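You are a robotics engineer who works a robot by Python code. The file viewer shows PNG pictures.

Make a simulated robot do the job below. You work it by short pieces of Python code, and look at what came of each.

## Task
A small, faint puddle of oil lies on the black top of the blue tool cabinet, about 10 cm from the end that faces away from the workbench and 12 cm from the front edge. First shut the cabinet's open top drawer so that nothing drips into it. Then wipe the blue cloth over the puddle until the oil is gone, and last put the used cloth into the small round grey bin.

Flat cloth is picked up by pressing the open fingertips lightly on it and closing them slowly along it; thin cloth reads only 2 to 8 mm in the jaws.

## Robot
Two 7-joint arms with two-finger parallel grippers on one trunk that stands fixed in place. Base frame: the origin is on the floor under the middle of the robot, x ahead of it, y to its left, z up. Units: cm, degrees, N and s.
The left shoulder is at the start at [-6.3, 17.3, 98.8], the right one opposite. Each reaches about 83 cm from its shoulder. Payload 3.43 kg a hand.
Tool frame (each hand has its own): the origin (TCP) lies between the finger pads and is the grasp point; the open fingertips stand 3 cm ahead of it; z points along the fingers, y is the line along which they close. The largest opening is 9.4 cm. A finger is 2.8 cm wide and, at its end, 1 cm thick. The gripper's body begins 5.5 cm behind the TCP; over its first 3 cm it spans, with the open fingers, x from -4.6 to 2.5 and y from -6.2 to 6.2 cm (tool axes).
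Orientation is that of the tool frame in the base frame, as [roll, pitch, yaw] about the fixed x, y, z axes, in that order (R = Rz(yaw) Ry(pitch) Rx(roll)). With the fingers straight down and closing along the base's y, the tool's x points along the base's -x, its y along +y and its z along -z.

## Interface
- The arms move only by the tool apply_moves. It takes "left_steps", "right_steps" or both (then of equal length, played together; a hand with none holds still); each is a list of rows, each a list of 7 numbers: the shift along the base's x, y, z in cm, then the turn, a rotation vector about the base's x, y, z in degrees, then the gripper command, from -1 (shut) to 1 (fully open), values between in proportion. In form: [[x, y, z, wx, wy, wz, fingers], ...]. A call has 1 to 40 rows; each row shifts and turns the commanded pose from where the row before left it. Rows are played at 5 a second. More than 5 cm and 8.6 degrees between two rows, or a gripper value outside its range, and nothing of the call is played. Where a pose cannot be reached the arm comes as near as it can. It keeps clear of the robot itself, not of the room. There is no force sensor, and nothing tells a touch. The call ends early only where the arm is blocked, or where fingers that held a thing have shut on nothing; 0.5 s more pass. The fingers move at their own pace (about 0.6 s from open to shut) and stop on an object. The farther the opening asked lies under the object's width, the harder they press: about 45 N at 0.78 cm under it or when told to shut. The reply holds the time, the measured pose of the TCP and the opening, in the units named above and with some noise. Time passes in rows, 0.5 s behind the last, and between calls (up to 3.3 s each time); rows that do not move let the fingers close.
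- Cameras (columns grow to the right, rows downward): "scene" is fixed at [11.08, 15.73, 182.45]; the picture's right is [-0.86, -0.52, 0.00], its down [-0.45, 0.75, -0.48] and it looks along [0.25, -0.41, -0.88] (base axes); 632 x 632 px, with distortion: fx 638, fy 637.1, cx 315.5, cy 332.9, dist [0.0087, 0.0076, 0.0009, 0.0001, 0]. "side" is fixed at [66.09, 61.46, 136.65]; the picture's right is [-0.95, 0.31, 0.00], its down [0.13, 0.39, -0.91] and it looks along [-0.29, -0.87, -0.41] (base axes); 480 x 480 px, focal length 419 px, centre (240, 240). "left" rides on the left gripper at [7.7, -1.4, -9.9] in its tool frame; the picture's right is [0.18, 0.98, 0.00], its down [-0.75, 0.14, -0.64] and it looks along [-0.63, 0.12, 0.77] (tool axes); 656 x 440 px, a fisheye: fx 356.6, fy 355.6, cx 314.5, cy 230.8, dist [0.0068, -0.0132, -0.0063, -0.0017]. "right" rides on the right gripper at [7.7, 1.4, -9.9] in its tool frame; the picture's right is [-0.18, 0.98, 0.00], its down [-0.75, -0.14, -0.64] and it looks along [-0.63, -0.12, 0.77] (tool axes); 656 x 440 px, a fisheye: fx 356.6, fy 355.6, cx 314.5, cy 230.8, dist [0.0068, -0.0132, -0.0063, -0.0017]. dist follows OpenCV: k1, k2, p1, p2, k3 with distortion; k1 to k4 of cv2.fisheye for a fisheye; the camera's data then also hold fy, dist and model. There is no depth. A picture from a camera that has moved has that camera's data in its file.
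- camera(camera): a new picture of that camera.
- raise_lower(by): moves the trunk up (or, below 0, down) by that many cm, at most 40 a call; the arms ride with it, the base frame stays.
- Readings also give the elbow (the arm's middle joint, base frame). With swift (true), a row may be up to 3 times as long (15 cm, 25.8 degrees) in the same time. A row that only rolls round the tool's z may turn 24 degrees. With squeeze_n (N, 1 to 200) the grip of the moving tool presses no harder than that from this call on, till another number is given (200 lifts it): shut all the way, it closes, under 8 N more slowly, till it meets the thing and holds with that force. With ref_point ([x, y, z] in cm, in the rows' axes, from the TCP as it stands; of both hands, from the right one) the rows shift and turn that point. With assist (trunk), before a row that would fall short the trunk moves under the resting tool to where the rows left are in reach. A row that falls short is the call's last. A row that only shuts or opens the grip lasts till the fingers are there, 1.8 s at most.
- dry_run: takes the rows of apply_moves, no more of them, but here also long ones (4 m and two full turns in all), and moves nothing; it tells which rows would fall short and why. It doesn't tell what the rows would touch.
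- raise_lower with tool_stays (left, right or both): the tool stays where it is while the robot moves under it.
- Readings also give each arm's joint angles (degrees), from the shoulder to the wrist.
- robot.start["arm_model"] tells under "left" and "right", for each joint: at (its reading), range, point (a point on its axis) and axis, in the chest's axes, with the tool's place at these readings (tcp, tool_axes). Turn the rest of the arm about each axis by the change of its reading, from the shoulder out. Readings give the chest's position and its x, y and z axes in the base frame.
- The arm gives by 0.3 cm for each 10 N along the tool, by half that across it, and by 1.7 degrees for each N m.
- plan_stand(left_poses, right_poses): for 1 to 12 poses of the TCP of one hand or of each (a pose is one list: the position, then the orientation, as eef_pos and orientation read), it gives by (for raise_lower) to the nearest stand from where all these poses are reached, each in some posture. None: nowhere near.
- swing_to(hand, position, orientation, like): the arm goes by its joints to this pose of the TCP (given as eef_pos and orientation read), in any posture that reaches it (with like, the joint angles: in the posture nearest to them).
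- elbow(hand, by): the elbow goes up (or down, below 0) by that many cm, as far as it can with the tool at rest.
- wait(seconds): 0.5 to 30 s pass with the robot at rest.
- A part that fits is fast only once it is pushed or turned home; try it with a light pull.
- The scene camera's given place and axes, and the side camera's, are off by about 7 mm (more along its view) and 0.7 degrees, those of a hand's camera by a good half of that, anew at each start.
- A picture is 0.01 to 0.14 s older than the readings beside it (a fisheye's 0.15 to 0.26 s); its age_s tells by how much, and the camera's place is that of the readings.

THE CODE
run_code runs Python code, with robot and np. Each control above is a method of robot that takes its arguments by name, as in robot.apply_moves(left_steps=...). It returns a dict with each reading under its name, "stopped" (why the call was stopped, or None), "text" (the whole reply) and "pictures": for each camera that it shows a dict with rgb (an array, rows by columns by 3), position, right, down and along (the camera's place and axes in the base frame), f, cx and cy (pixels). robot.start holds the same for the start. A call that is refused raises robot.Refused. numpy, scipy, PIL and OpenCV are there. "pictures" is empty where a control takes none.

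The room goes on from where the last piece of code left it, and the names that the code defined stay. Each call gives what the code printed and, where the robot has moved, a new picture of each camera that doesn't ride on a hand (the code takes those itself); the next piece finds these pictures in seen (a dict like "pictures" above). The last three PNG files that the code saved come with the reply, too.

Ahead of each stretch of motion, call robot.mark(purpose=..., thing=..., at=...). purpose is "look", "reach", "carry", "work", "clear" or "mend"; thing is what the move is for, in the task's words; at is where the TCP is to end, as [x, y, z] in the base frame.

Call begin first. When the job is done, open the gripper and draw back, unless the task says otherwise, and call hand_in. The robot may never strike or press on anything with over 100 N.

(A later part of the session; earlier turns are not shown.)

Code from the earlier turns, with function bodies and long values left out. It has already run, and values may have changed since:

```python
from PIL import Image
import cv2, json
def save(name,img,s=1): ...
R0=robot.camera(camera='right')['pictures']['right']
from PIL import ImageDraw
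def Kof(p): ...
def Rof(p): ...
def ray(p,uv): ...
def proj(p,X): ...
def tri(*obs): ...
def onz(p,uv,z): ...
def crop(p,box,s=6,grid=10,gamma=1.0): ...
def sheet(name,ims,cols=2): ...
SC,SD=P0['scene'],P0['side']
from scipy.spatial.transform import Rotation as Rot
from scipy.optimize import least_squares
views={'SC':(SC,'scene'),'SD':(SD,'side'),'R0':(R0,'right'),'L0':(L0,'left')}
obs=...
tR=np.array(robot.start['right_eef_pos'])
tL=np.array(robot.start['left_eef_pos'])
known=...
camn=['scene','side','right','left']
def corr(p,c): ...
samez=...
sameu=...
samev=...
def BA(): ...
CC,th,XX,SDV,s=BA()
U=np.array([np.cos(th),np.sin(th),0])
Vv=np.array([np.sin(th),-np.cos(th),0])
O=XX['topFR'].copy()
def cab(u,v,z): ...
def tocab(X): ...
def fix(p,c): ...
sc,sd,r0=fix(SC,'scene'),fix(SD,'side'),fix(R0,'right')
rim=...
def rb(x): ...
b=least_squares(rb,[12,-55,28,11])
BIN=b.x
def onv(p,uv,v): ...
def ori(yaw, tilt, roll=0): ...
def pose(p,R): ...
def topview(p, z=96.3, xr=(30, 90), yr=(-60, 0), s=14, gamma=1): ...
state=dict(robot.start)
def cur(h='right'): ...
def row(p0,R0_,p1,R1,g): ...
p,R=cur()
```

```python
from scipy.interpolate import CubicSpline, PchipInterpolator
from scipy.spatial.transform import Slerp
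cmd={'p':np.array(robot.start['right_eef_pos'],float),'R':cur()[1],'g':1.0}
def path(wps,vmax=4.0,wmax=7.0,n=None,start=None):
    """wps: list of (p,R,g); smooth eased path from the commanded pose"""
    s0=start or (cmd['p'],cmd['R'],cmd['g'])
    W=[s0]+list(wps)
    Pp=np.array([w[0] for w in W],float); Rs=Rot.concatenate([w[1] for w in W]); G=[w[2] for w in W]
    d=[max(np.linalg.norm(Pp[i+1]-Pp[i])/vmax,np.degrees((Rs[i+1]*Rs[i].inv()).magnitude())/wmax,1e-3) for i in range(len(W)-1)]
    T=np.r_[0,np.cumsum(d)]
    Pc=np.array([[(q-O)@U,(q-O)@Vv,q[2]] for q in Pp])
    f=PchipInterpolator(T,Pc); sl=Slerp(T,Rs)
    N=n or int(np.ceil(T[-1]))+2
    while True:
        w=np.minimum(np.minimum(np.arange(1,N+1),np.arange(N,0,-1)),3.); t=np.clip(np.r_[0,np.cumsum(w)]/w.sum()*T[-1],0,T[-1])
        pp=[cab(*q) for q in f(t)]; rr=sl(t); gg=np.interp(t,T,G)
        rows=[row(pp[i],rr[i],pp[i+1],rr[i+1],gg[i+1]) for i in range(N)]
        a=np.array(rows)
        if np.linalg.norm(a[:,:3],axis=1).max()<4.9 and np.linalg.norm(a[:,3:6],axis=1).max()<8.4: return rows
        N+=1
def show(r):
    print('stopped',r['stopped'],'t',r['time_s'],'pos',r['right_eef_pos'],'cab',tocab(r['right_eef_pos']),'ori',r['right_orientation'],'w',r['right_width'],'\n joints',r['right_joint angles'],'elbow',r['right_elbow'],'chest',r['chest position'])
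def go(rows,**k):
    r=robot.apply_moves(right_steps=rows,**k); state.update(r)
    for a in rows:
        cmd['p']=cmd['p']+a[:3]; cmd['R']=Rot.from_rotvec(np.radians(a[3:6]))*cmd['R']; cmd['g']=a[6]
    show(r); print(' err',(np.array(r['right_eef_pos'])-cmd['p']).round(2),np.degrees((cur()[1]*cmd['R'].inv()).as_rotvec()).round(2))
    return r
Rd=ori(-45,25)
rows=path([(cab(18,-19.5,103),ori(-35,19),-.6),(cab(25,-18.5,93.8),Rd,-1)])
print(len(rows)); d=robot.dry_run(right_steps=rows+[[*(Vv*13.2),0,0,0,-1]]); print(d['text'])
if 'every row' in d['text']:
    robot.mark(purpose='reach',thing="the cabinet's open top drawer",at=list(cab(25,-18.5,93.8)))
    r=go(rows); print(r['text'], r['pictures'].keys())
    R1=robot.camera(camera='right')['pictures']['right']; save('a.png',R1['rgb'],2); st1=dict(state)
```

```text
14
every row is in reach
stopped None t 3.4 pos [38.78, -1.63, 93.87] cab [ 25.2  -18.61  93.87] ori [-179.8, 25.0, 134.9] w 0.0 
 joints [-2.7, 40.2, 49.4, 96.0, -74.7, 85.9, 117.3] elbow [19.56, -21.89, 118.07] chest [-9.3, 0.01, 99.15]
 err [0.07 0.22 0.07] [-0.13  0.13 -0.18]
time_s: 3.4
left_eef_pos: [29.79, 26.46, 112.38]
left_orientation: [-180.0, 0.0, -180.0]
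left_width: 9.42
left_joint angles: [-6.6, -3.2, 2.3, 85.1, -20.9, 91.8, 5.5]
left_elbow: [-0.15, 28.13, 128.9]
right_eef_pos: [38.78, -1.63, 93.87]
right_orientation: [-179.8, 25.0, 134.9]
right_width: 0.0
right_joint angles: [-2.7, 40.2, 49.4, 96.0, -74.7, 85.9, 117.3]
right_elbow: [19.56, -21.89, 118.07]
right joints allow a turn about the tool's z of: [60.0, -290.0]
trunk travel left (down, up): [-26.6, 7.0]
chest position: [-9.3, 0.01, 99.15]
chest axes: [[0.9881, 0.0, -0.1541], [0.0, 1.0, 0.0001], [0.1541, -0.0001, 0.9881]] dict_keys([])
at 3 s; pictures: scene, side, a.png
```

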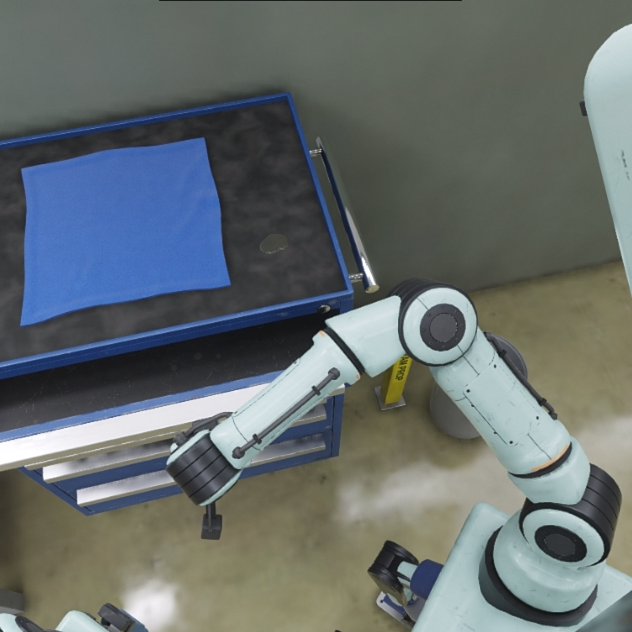

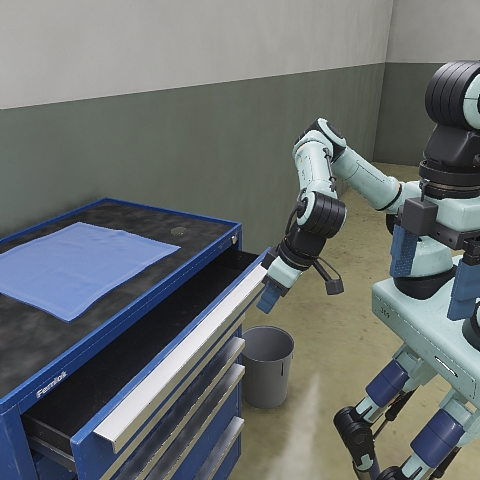

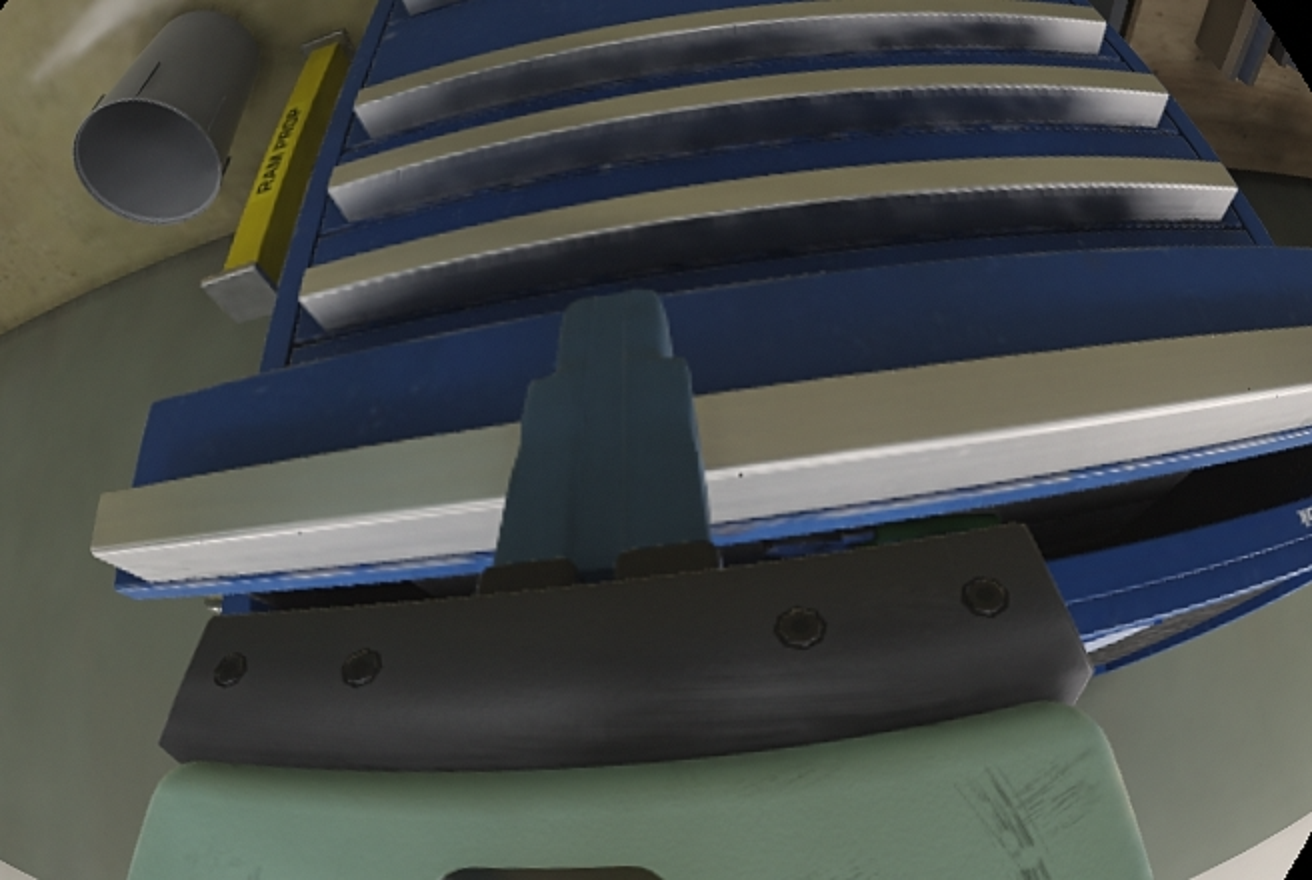

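```python
R1=robot.camera(camera='right')['pictures']['right']
r1=fix(R1,'right')
for k in ('hR_out','hR_in','dR_out','dR_in','h4R_out','h4L_out','p1','p2','p4','pb'): print(k,proj(r1,XX[k]).round(1))
p,R=cur()
for x,y in ((1.3,.8),(-1.3,.8),(1.3,-.8)): print(proj(fix(seen['side'],'side'),p+R.apply([x,y,3])).round(1),proj(r1,p+R.apply([x,y,3])).round(1))
print(proj(r1,[cab(u,-13.44,z) for u in (22,28) for z in (92.87,90.5)]).round(1))
sheet('a.png',[crop(R1,(35,190,155,310),6),crop(R1,(90,0,210,170),5),crop(R1,(520,0,640,120),6),crop(seen['side'],(230,250,310,330),9)])
```

```text
hR_out [[ 43.7 282.7]]
hR_in [[ 73.6 296. ]]
dR_out [[ 55.5 299.8]]
dR_in [[ 66.7 304.3]]
h4R_out [[174.3  56. ]]
h4L_out [[552.9  11.4]]
p1 [[ 97.4 144.6]]
p2 [[124.  135.6]]
p4 [[116.5 163.9]]
pb [[169.6  14.9]]
[[267.3 313.8]] [[325.3 147. ]]
[[256.3 305.9]] [[335.1 199. ]]
[[270.6 309.7]] [[286.4 153.5]]
[[266.1 256.8]
 [265.4 216. ]
 [384.  240.8]
 [376.8 199.5]]
at 3 s; pictures: a.png
```

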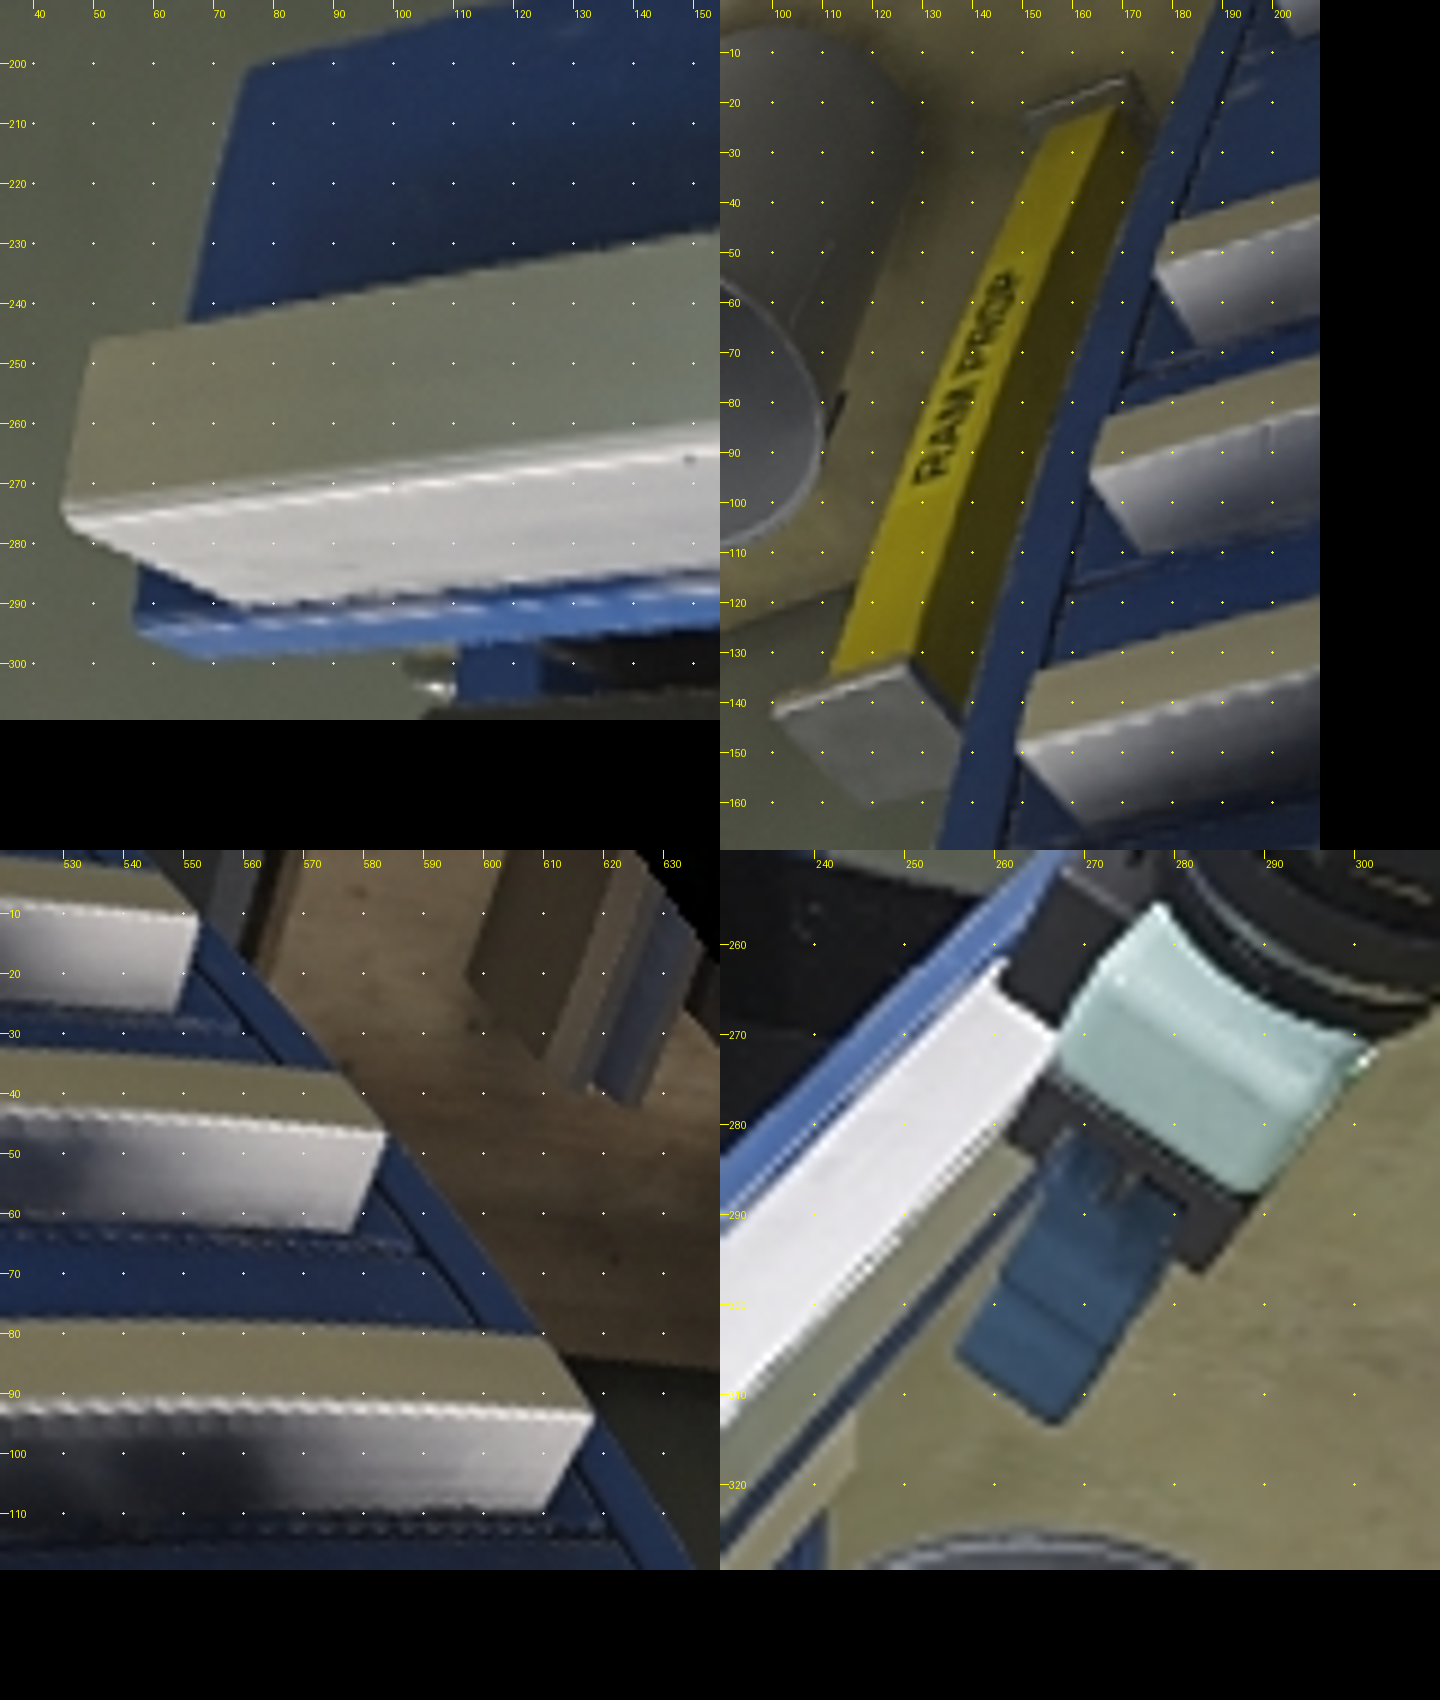

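```python
views['R1']=(R1,'right')
for k,uv in {'hR_out':(44.5,276.5),'hR_in':(75.5,290.7),'dR_out':(56.5,294.5),'dR_in':(67,299.5),'h4R_out':(176.3,53),'h4L_out':(553,10.8),'p1':(99.7,143),'p2':(126.7,132.5),'p4':(118.5,160.7),'pb':(171,15)}.items(): obs[k]['R1']=uv
known+=[('SD',p+R.apply([1.3,.8,3]),(267,314),.8),('SD',p+R.apply([-1.3,.8,3]),(255.3,305.7),.8)]
CC,th2,XX2,SDV,s=BA()
print(s.cost,len(s.fun),np.degrees(th2),np.abs(s.fun).max())
for k in CC: print(k,CC[k].round(2))
for k in XX2: print(k,XX2[k].round(2),SDV[k].round(2),tocab(XX2[k]))
```

```text
26.4393966988341 223 45.15615010485437 1.7597637834870739
scene [ 0.02 -0.12  1.03 -0.33 -0.35 -0.18]
side [ 0.18 -0.11 -0.33 -0.22  0.13 -0.14]
right [ 0.09  0.34 -0.14  0.14  0.13 -0.37]
left [ 0.09  0.3   0.34 -0.06 -0.01 -0.06]
topFR [ 34.24 -32.65  96.8 ] [0.09 0.1  0.15] [5.00e-02 1.10e-01 9.68e+01]
topBR [ 66.66 -64.99  96.81] [0.16 0.24 0.15] [ 0.1  45.9  96.81]
matBR [ 66.6  -63.42  95.98] [0.17 0.27 0.19] [ 1.16 44.75 95.98]
puddle [ 50.27 -34.42  96.05] [0.11 0.11 0.14] [10.13 12.7  96.05]
clFR [ 51.52 -23.94  96.36] [0.1  0.11 0.13] [18.43  6.18 96.36]
clBR [ 73.82 -47.52  96.39] [0.16 0.22 0.16] [17.52 38.62 96.39]
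clFL [74.58 -1.08 96.43] [0.15 0.15 0.15] [50.9   6.33 96.43]
hR_in [ 30.48 -22.09  92.61] [0.07 0.09 0.09] [  4.87 -10.01  92.61]
hR_out [ 28.05 -19.7   92.62] [0.07 0.09 0.09] [  4.84 -13.43  92.62]
dR_in [ 29.74 -24.8   92.86] [0.07 0.09 0.09] [ 2.42 -8.63 92.86]
dR_out [ 28.78 -23.85  92.84] [0.07 0.09 0.09] [ 2.42 -9.97 92.84]
botFR [ 34.22 -32.73  12.  ] [0.15 0.16 0.74] [-0.02  0.15 12.  ]
botFL [82.15 15.47 12.01] [0.36 0.21 0.74] [ 6.795e+01 -2.000e-02  1.201e+01]
h5L_in [78.71 12.15 34.5 ] [0.27 0.18 0.43] [63.18 -0.11 34.5 ]
h5L_out [76.36 14.55 34.5 ] [0.25 0.16 0.43] [63.21 -3.46 34.5 ]
h4L_out [76.33 14.54 55.04] [0.22 0.14 0.22] [63.19 -3.48 55.04]
h4R_out [ 35.17 -26.88  55.05] [0.1  0.13 0.21] [ 4.79 -3.31 55.05]
h5R_out [ 35.24 -26.92  34.5 ] [0.15 0.15 0.44] [ 4.81 -3.23 34.5 ]
h5R_in [ 37.57 -29.13  34.5 ] [0.16 0.17 0.44] [ 4.90e+00 -2.00e-02  3.45e+01]
p1 [ 26.51 -60.44  49.89] [0.14 0.19 0.26] [-25.06  14.29  49.89]
p2 [ 31.98 -54.86  49.87] [0.13 0.18 0.26] [-17.25  14.21  49.87]
p3 [ 37.48 -60.36  49.89] [0.15 0.2  0.28] [-17.25  21.99  49.89]
p4 [ 32.01 -65.92  49.87] [0.15 0.21 0.26] [-25.05  22.05  49.87]
pb [ 31.93 -54.93   0.48] [0.2  0.25 0.43] [-17.34  14.22   0.48]
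at 3 s; pictures: none, as the robot has not moved
```

```python
steps=[.7,.9,.7,.6,.8,1.1,1.3,1.3,1.3,1.2,1.0,.7,.5,.35,.2,.1]
print(sum(steps))
rows=[[*(Vv*s_),0,0,0,-1] for s_ in steps]
robot.mark(purpose='work',thing="the cabinet's open top drawer",at=list(cmd['p']+Vv*sum(steps)))
r=go(rows)
R2=robot.camera(camera='right')['pictures']['right']; save('a.png',R2['rgb'],2); st2=dict(state)
S2=robot.camera(camera='scene')['pictures']['scene']; D2=robot.camera(camera='side')['pictures']['side']
sheet('b.png',[crop(S2,(270,270,380,360),7),crop(D2,(0,380,110,480),7),crop(D2,(170,210,280,310),7)])
```

```text
12.75
stopped None t 6.8 pos [47.45, -10.62, 93.9] cab [24.97 -6.12 93.9 ] ori [-179.9, 24.7, 135.2] w 0.0 
 joints [6.2, 41.2, 47.2, 82.4, -76.8, 81.2, 98.0] elbow [19.94, -24.86, 116.26] chest [-9.31, 0.18, 99.23]
 err [-0.28  0.24  0.1 ] [0.15 0.28 0.16]
at 7 s; pictures: scene, side, a.png, b.png
```

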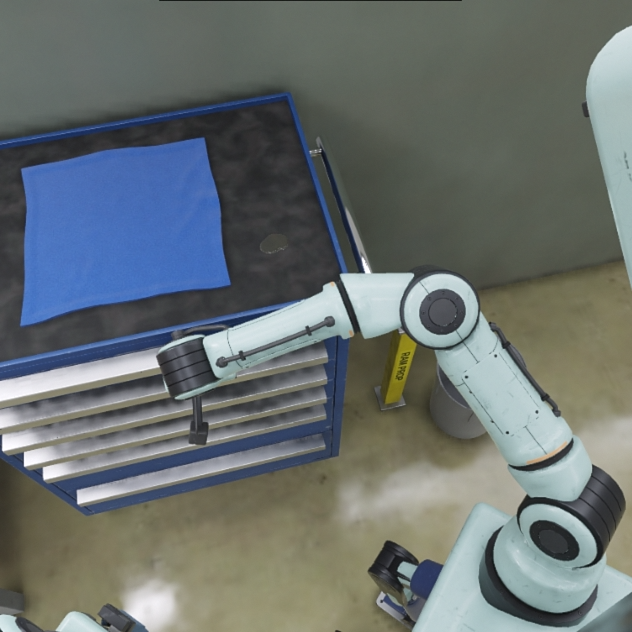

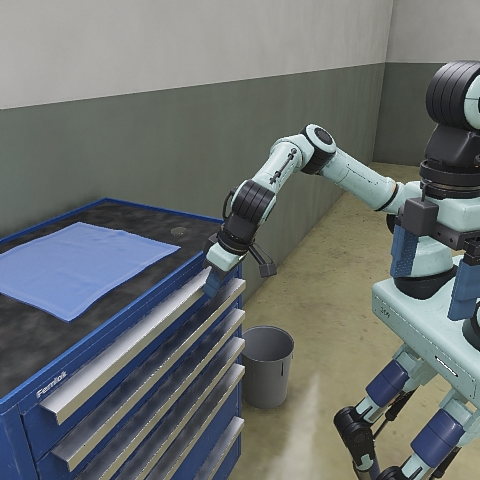

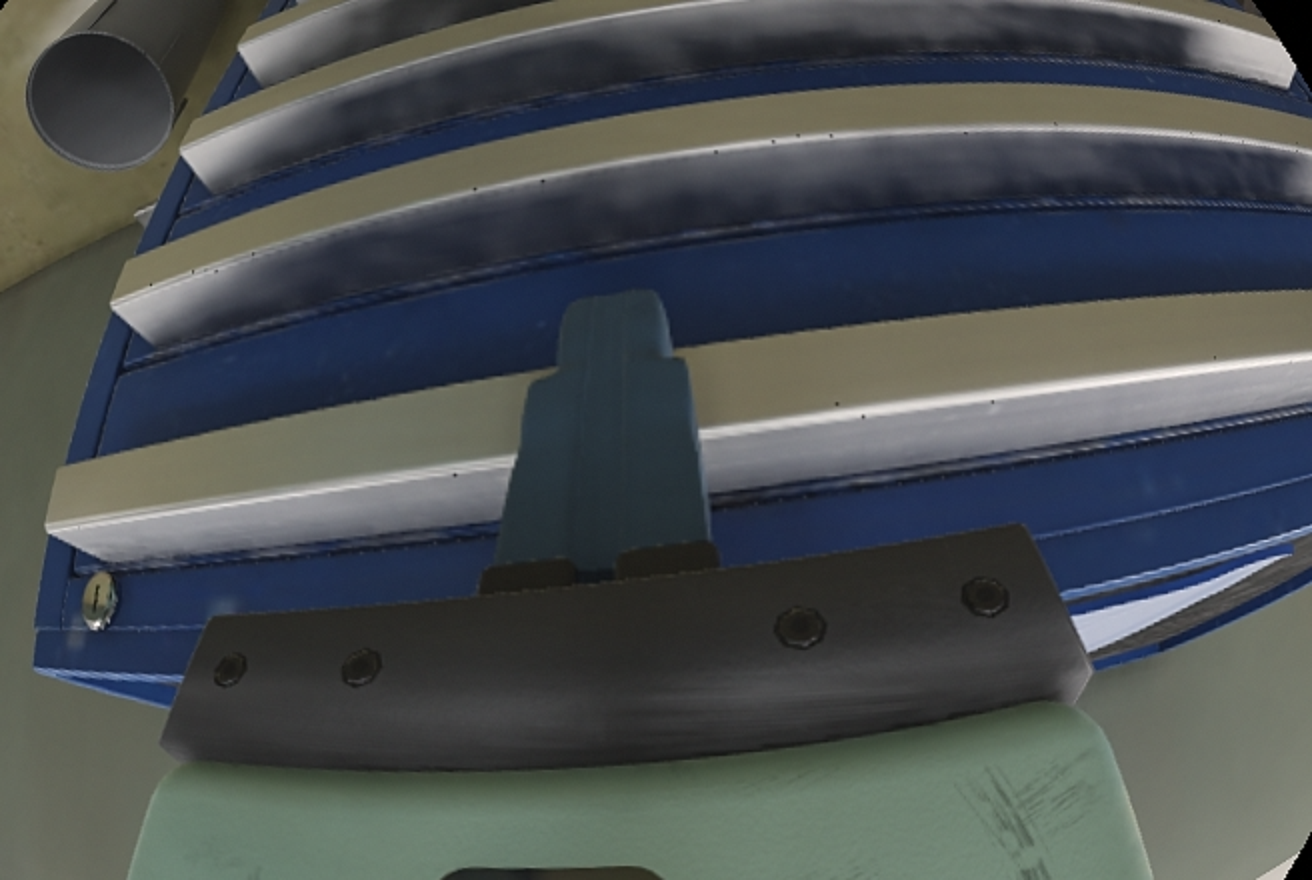

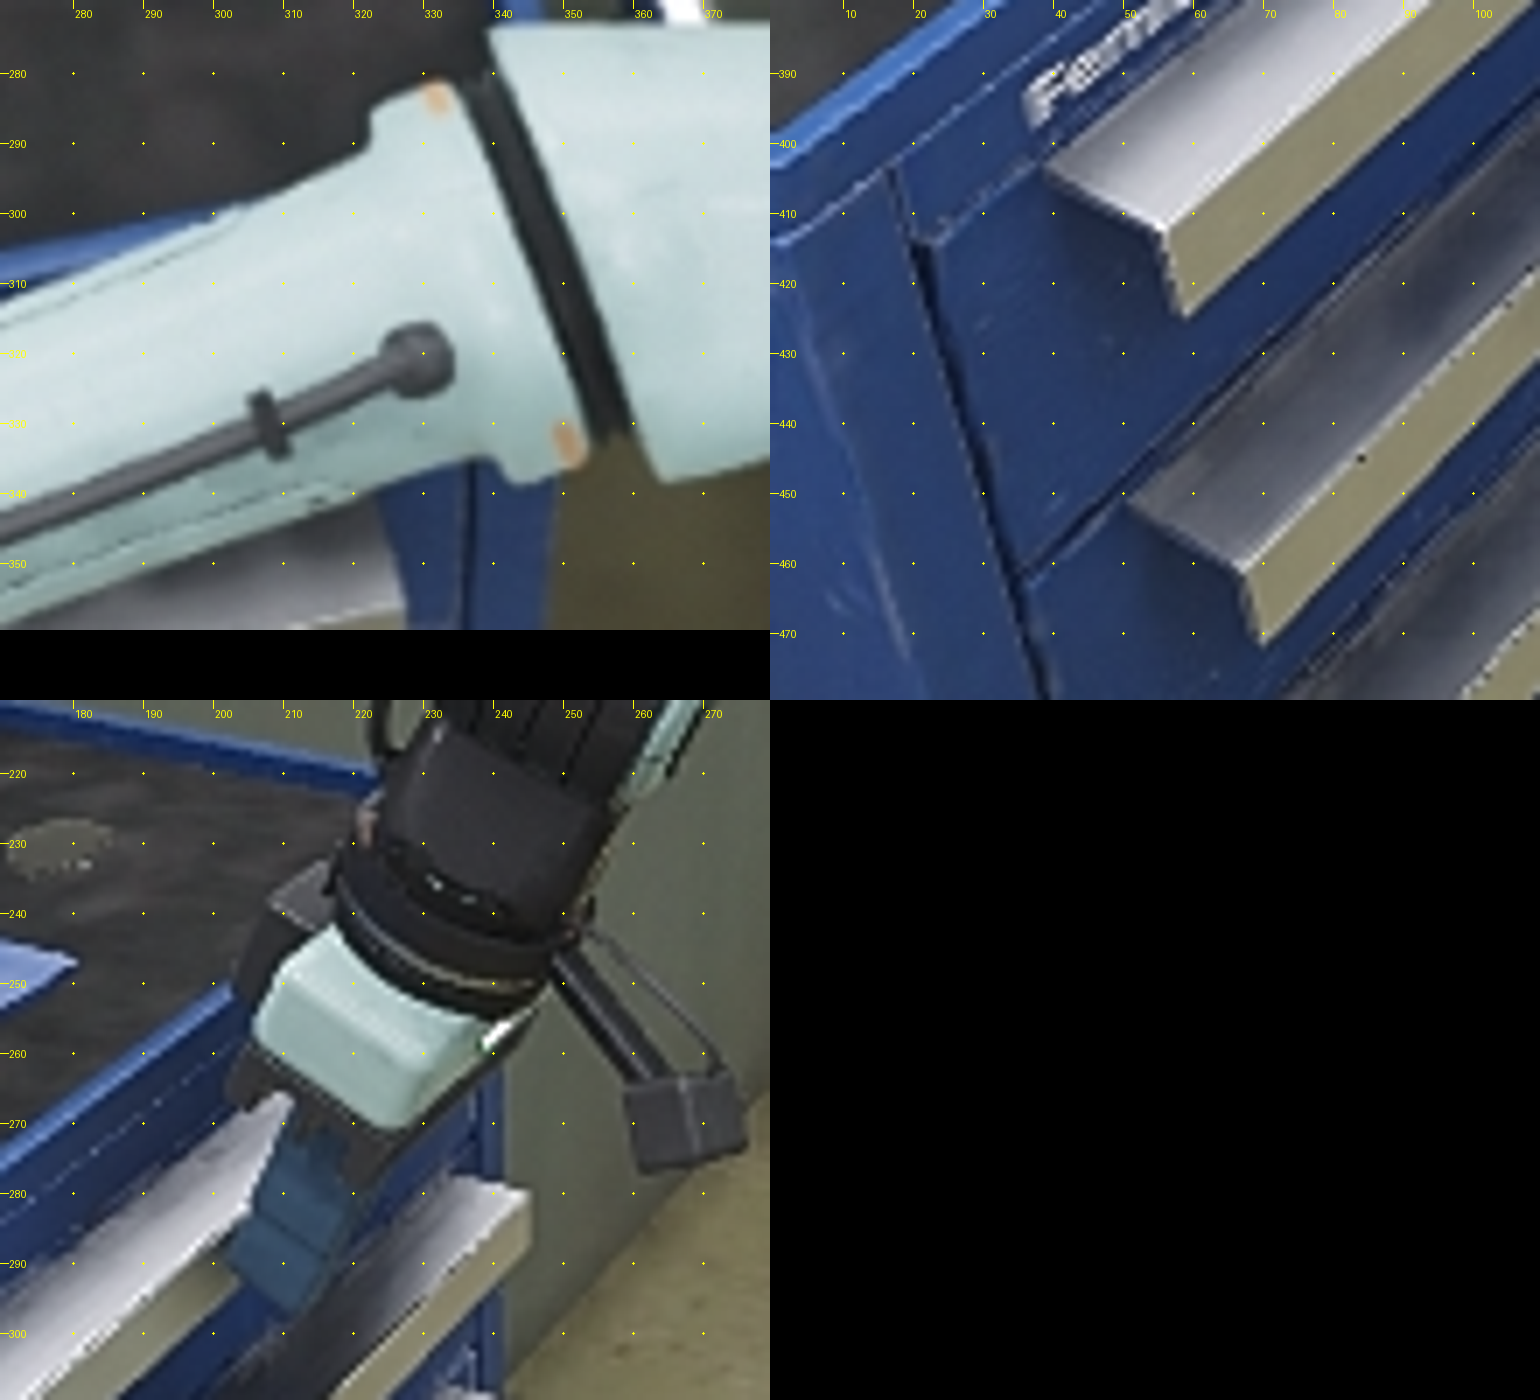

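```python
def onu(p,uv,u):
    o,d=ray(p,uv); return tocab(o+d*(u-(o-O)@U)/(d@U))
np.set_printoptions(suppress=True)
d2=fix(D2,'side')
for uv in [(56,412.5),(59,425),(38.5,404),(67,460.5),(70,472),(50.5,451.5)]: print(uv,onu(d2,uv,63.1))
r2=fix(R2,'right')
for uv in [(22.5,264),(27,235),(55.5,152),(62,131),(90,76)]: print(uv,onu(r2,uv,4.8))
def avg(cam,n=4):
    ps=[robot.camera(camera=cam)['pictures'][cam] for i in range(n)]
    q=dict(ps[0]); q['rgb']=np.mean([a['rgb'] for a in ps],0).round().astype(np.uint8); return q
D2=avg('side')
sheet('a.png',[crop(D2,(10,395,80,480),12,gamma=.7),crop(R2,(10,120,100,310),6,gamma=.7)])
print(robot.camera(camera='side')['text'])
```

```text
(56, 412.5) [63.1  -3.62 92.68]
(59, 425) [63.1  -3.62 90.39]
(38.5, 404) [63.1  -0.25 92.64]
(67, 460.5) [63.1  -3.51 83.36]
(70, 472) [63.1  -3.56 80.98]
(50.5, 451.5) [63.1  -0.17 83.33]
(22.5, 264) [ 4.8  -3.15 92.74]
(27, 235) [ 4.8  -3.34 90.65]
(55.5, 152) [ 4.8  -3.12 83.31]
(62, 131) [ 4.8  -3.3  81.26]
(90, 76) [ 4.8  -3.03 74.04]
taken
at 7 s; pictures: a.png
```

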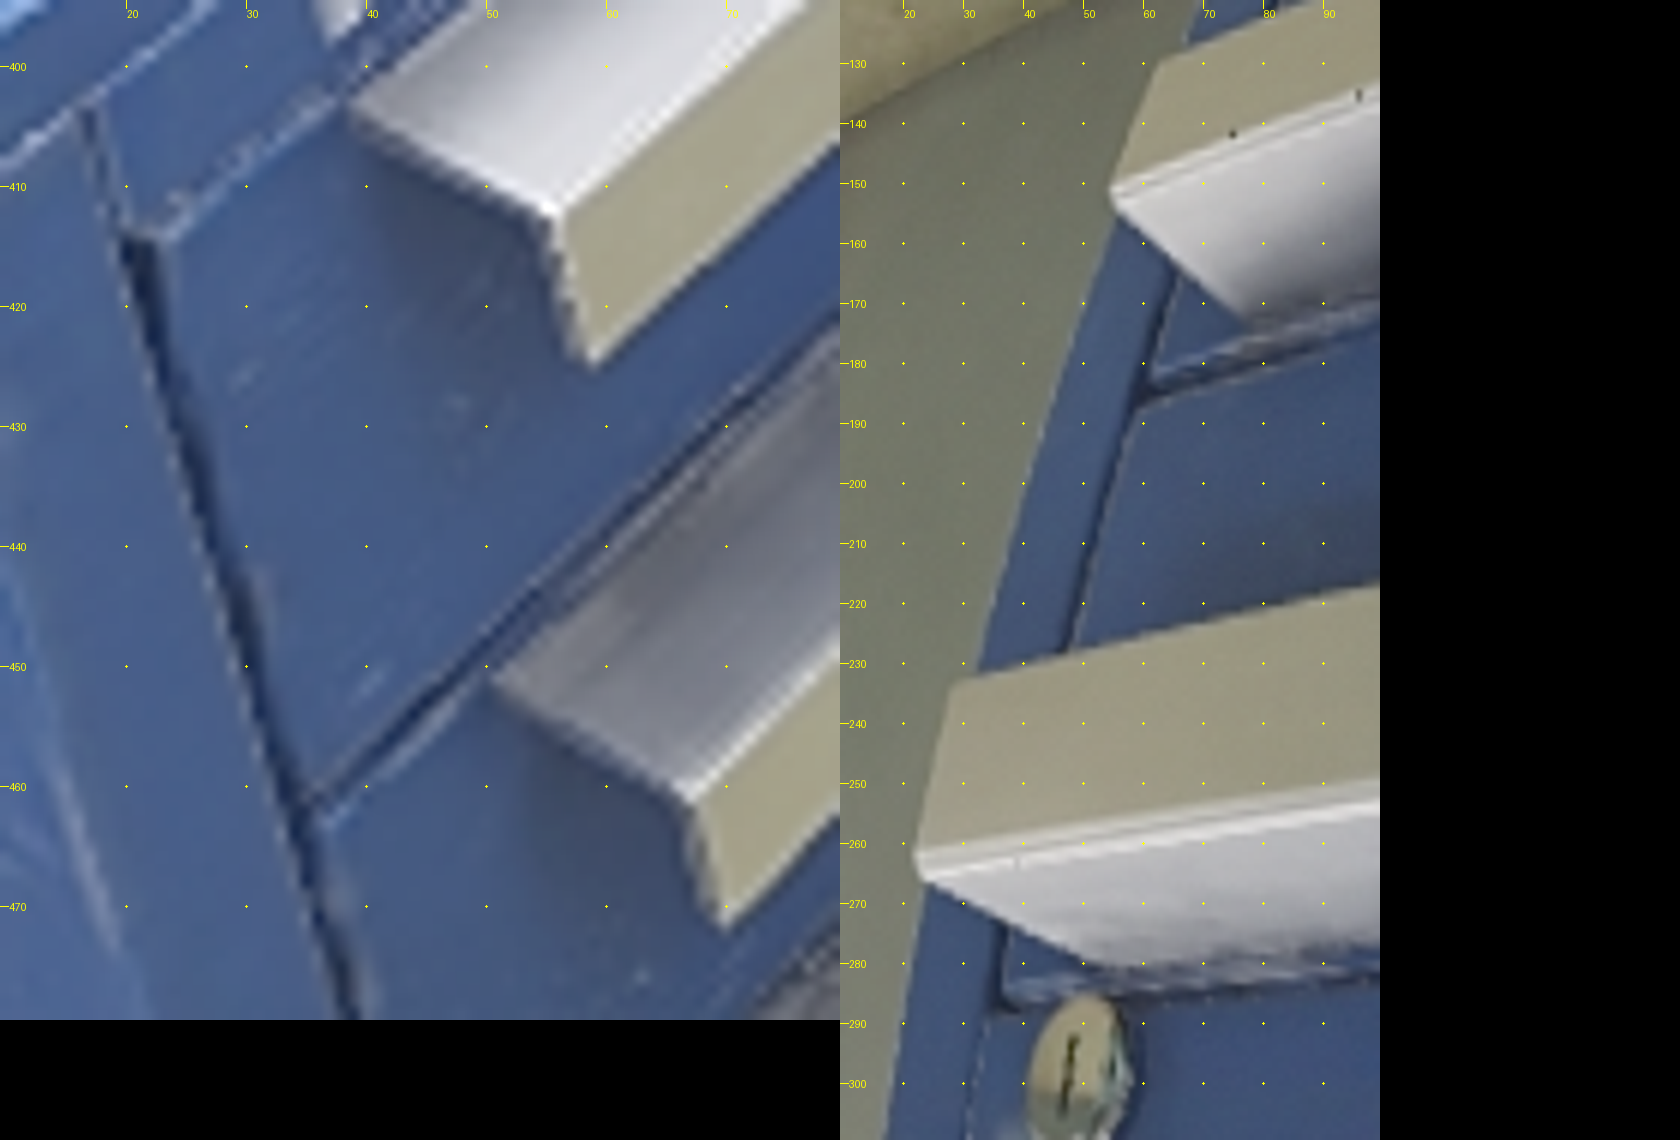

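```python
Rc=ori(-5,31)
G=np.array([58.3,-24.9,99.65])
st=(cmd['p']+Vv*.15,cmd['R'],-1)
rows=path([(cab(25,-7.3,96.5),ori(-44,25),-1),(cab(24.6,-4.5,102.3),ori(-33,27),-.2),(cab(23.5,4,103.2),ori(-16,30),.7),(G+[0,0,1.6],Rc,.7)],vmax=2.6,wmax=5,start=st)
print(len(rows)); d=robot.dry_run(right_steps=[[*(Vv*.15),0,0,0,-1]]+rows+[[0,0,-2.2,0,0,0,.7]]); print(d['text'])
if 'every row' in d['text']:
    robot.mark(purpose='work',thing="the cabinet's open top drawer",at=list(st[0]))
    go([[*(Vv*.15),0,0,0,-1]])
    robot.mark(purpose='reach',thing="the blue cloth",at=list(G))
    r=go(rows)
    R3=avg('right'); save('a.png',R3['rgb'],2); st3=dict(state)
    S3=avg('scene'); D3=avg('side')
    sheet('b.png',[crop(S3,(130,210,240,320),7),crop(D3,(0,380,110,480),7),crop(D3,(105,190,215,280),7)])
```

```text
13
every row is in reach
stopped None t 7.1 pos [47.46, -10.63, 93.9] cab [24.97 -6.11 93.9 ] ori [-179.9, 24.6, 135.3] w 0.0 
 joints [6.2, 41.3, 47.2, 82.2, -76.7, 81.2, 97.9] elbow [19.87, -24.88, 116.29] chest [-9.33, 0.18, 99.23]
 err [-0.38  0.34  0.1 ] [0.22 0.35 0.26]
stopped None t 10.3 pos [58.18, -24.73, 101.17] cab [ 22.58  11.44 101.17] ori [-179.7, 31.0, 175.2] w 8.01 
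 joints [22.7, 42.8, 59.2, 56.7, -71.7, 67.6, 26.7] elbow [19.0, -30.89, 113.88] chest [-9.26, 0.14, 99.2]
 err [-0.12  0.17 -0.08] [-0.26  0.02  0.05]
at 10 s; pictures: scene, side, a.png, b.png
```

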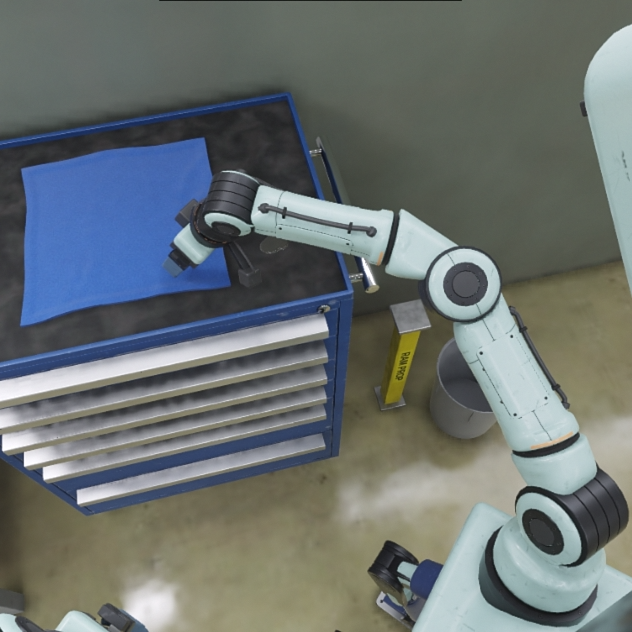

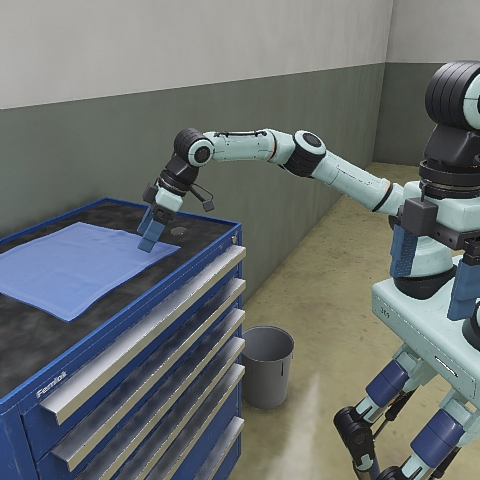

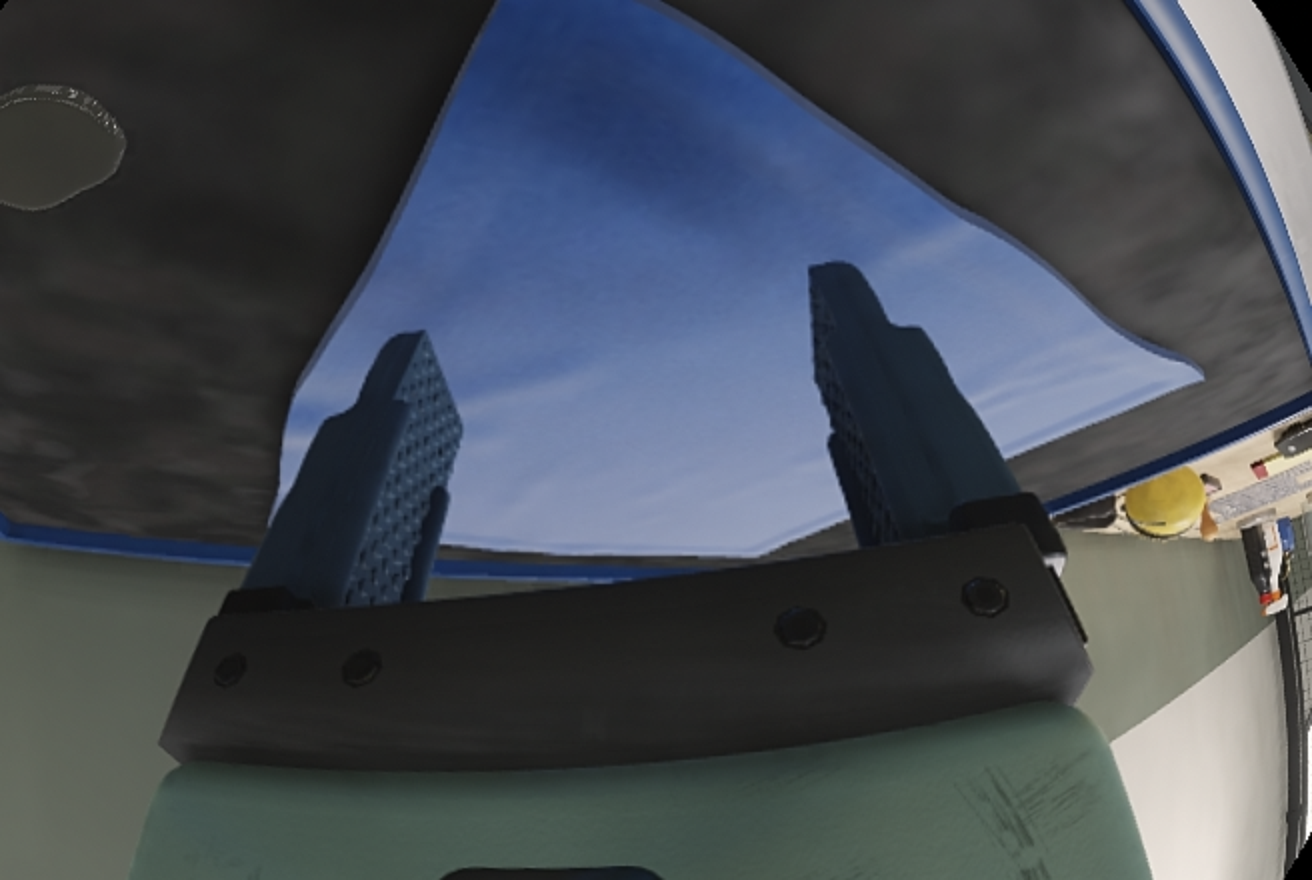

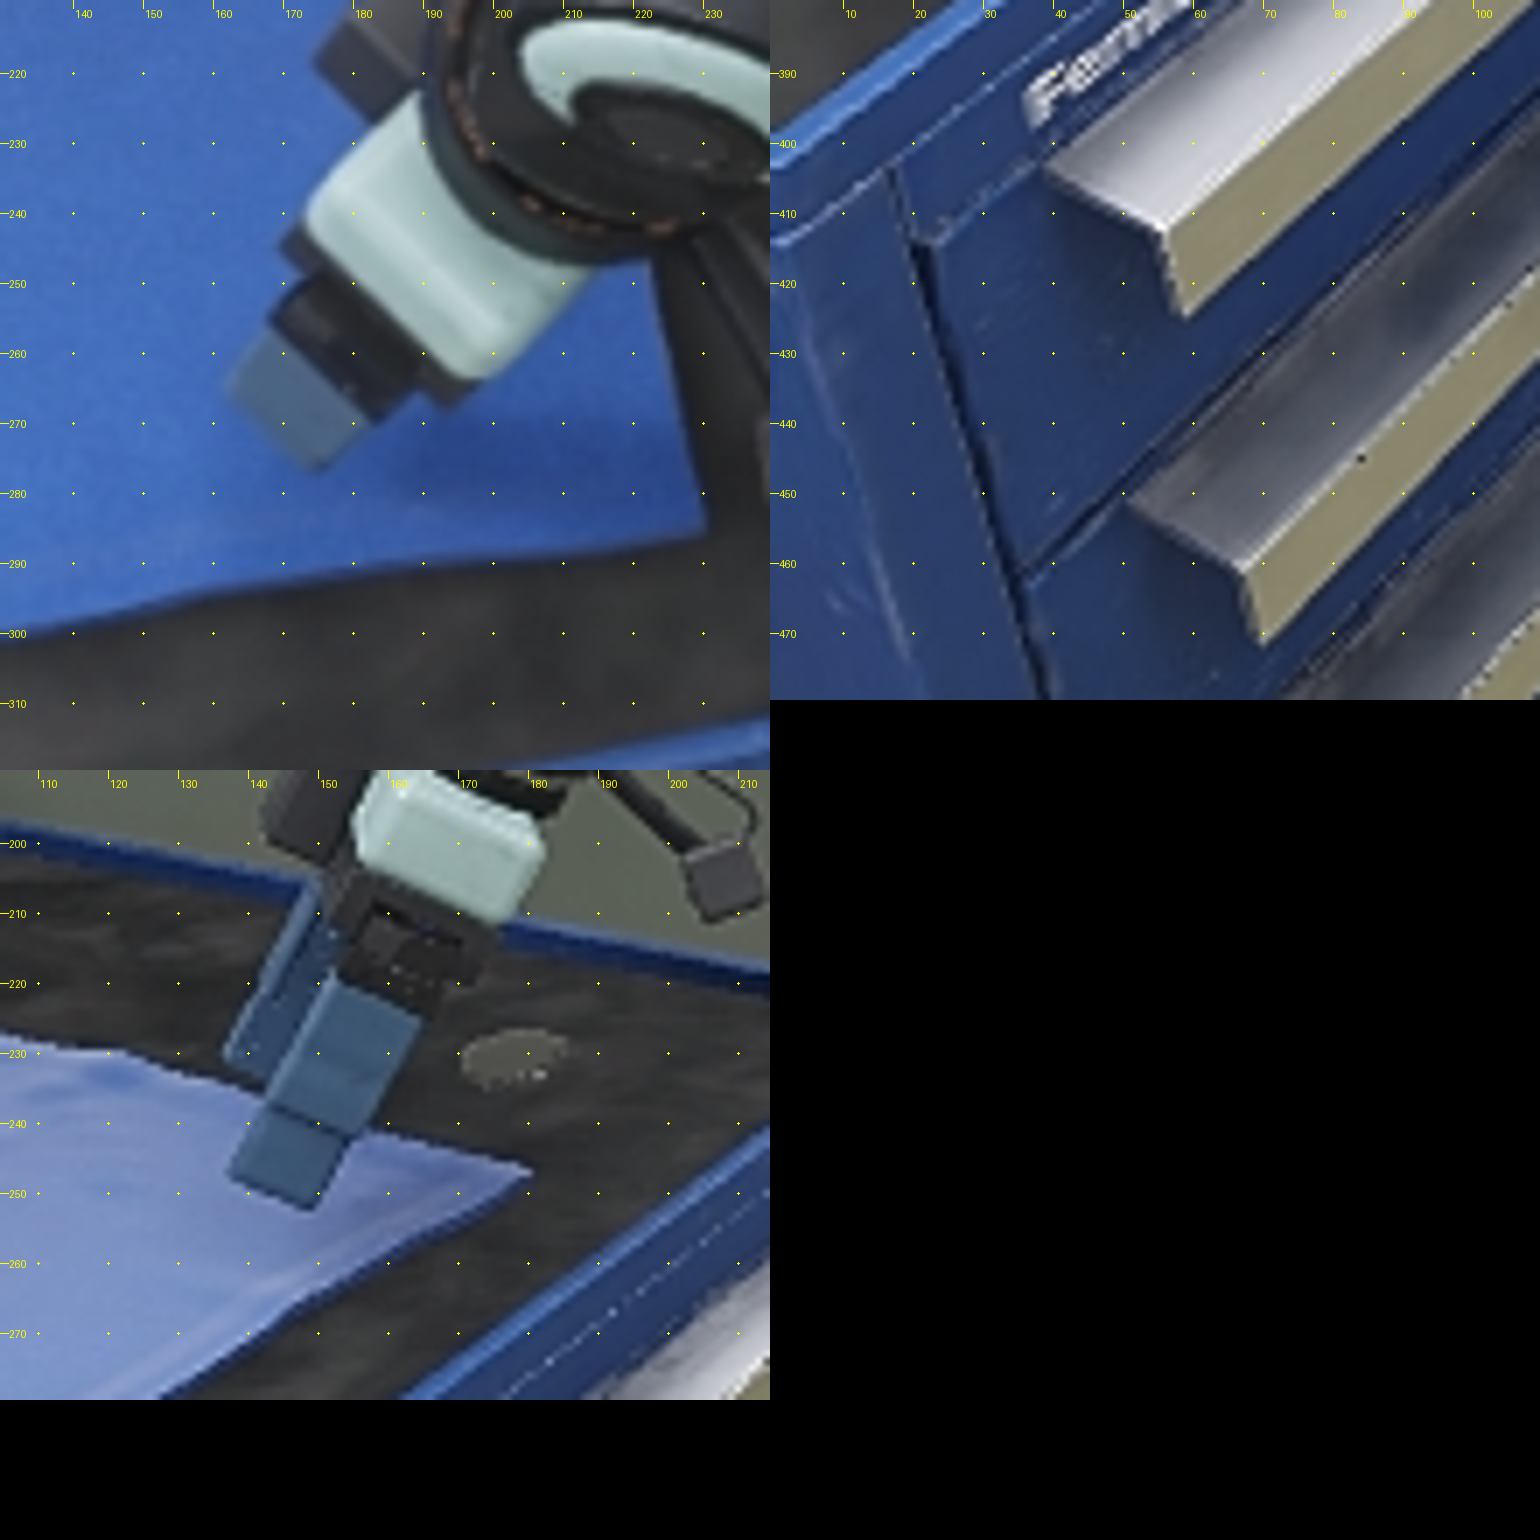

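```python
sc,sd=fix(SC,'scene'),fix(SD,'side'); r3=fix(R3,'right')
print(tri((r3,(602,189)),(sc,obs['clFL']['SC'])))
rows=[[.3,0,-.7,.1,0,0,.7],[.2,0,-.6,.1,0,0,.7],[0,0,-.35,0,0,0,.7],[0,0,-.25,0,0,0,.7]]
d=robot.dry_run(right_steps=rows); print(d['text'])
robot.mark(purpose='reach',thing="the blue cloth",at=list(cmd['p']+[.5,0,-1.9]))
r=go(rows)
R4=avg('right',2); save('a.png',R4['rgb'],2); st4=dict(state)
S4=avg('scene',2); D4=avg('side',2)
sheet('b.png',[crop(S4,(130,210,240,320),7),crop(D4,(105,190,215,280),7)])
print(R4['position'],robot.camera(camera='right')['pictures']['right']['position'])
```

```text
(array([74.67, -1.09, 96.38]), [0.05, 0.05])
every row is in reach
stopped None t 11.4 pos [58.71, -24.92, 99.58] cab [22.82 11.95 99.58] ori [179.8, 31.0, 174.9] w 8.01 
 joints [22.8, 44.3, 58.3, 56.5, -71.9, 66.0, 26.9] elbow [19.49, -30.91, 113.29] chest [-9.28, 0.14, 99.21]
 err [-0.09 -0.02  0.23] [-0.03 -0.02  0.  ]
[ 47.24 -22.38 104.2 ] [ 47.24 -22.38 104.2 ]
at 11 s; pictures: scene, side, a.png, b.png
```

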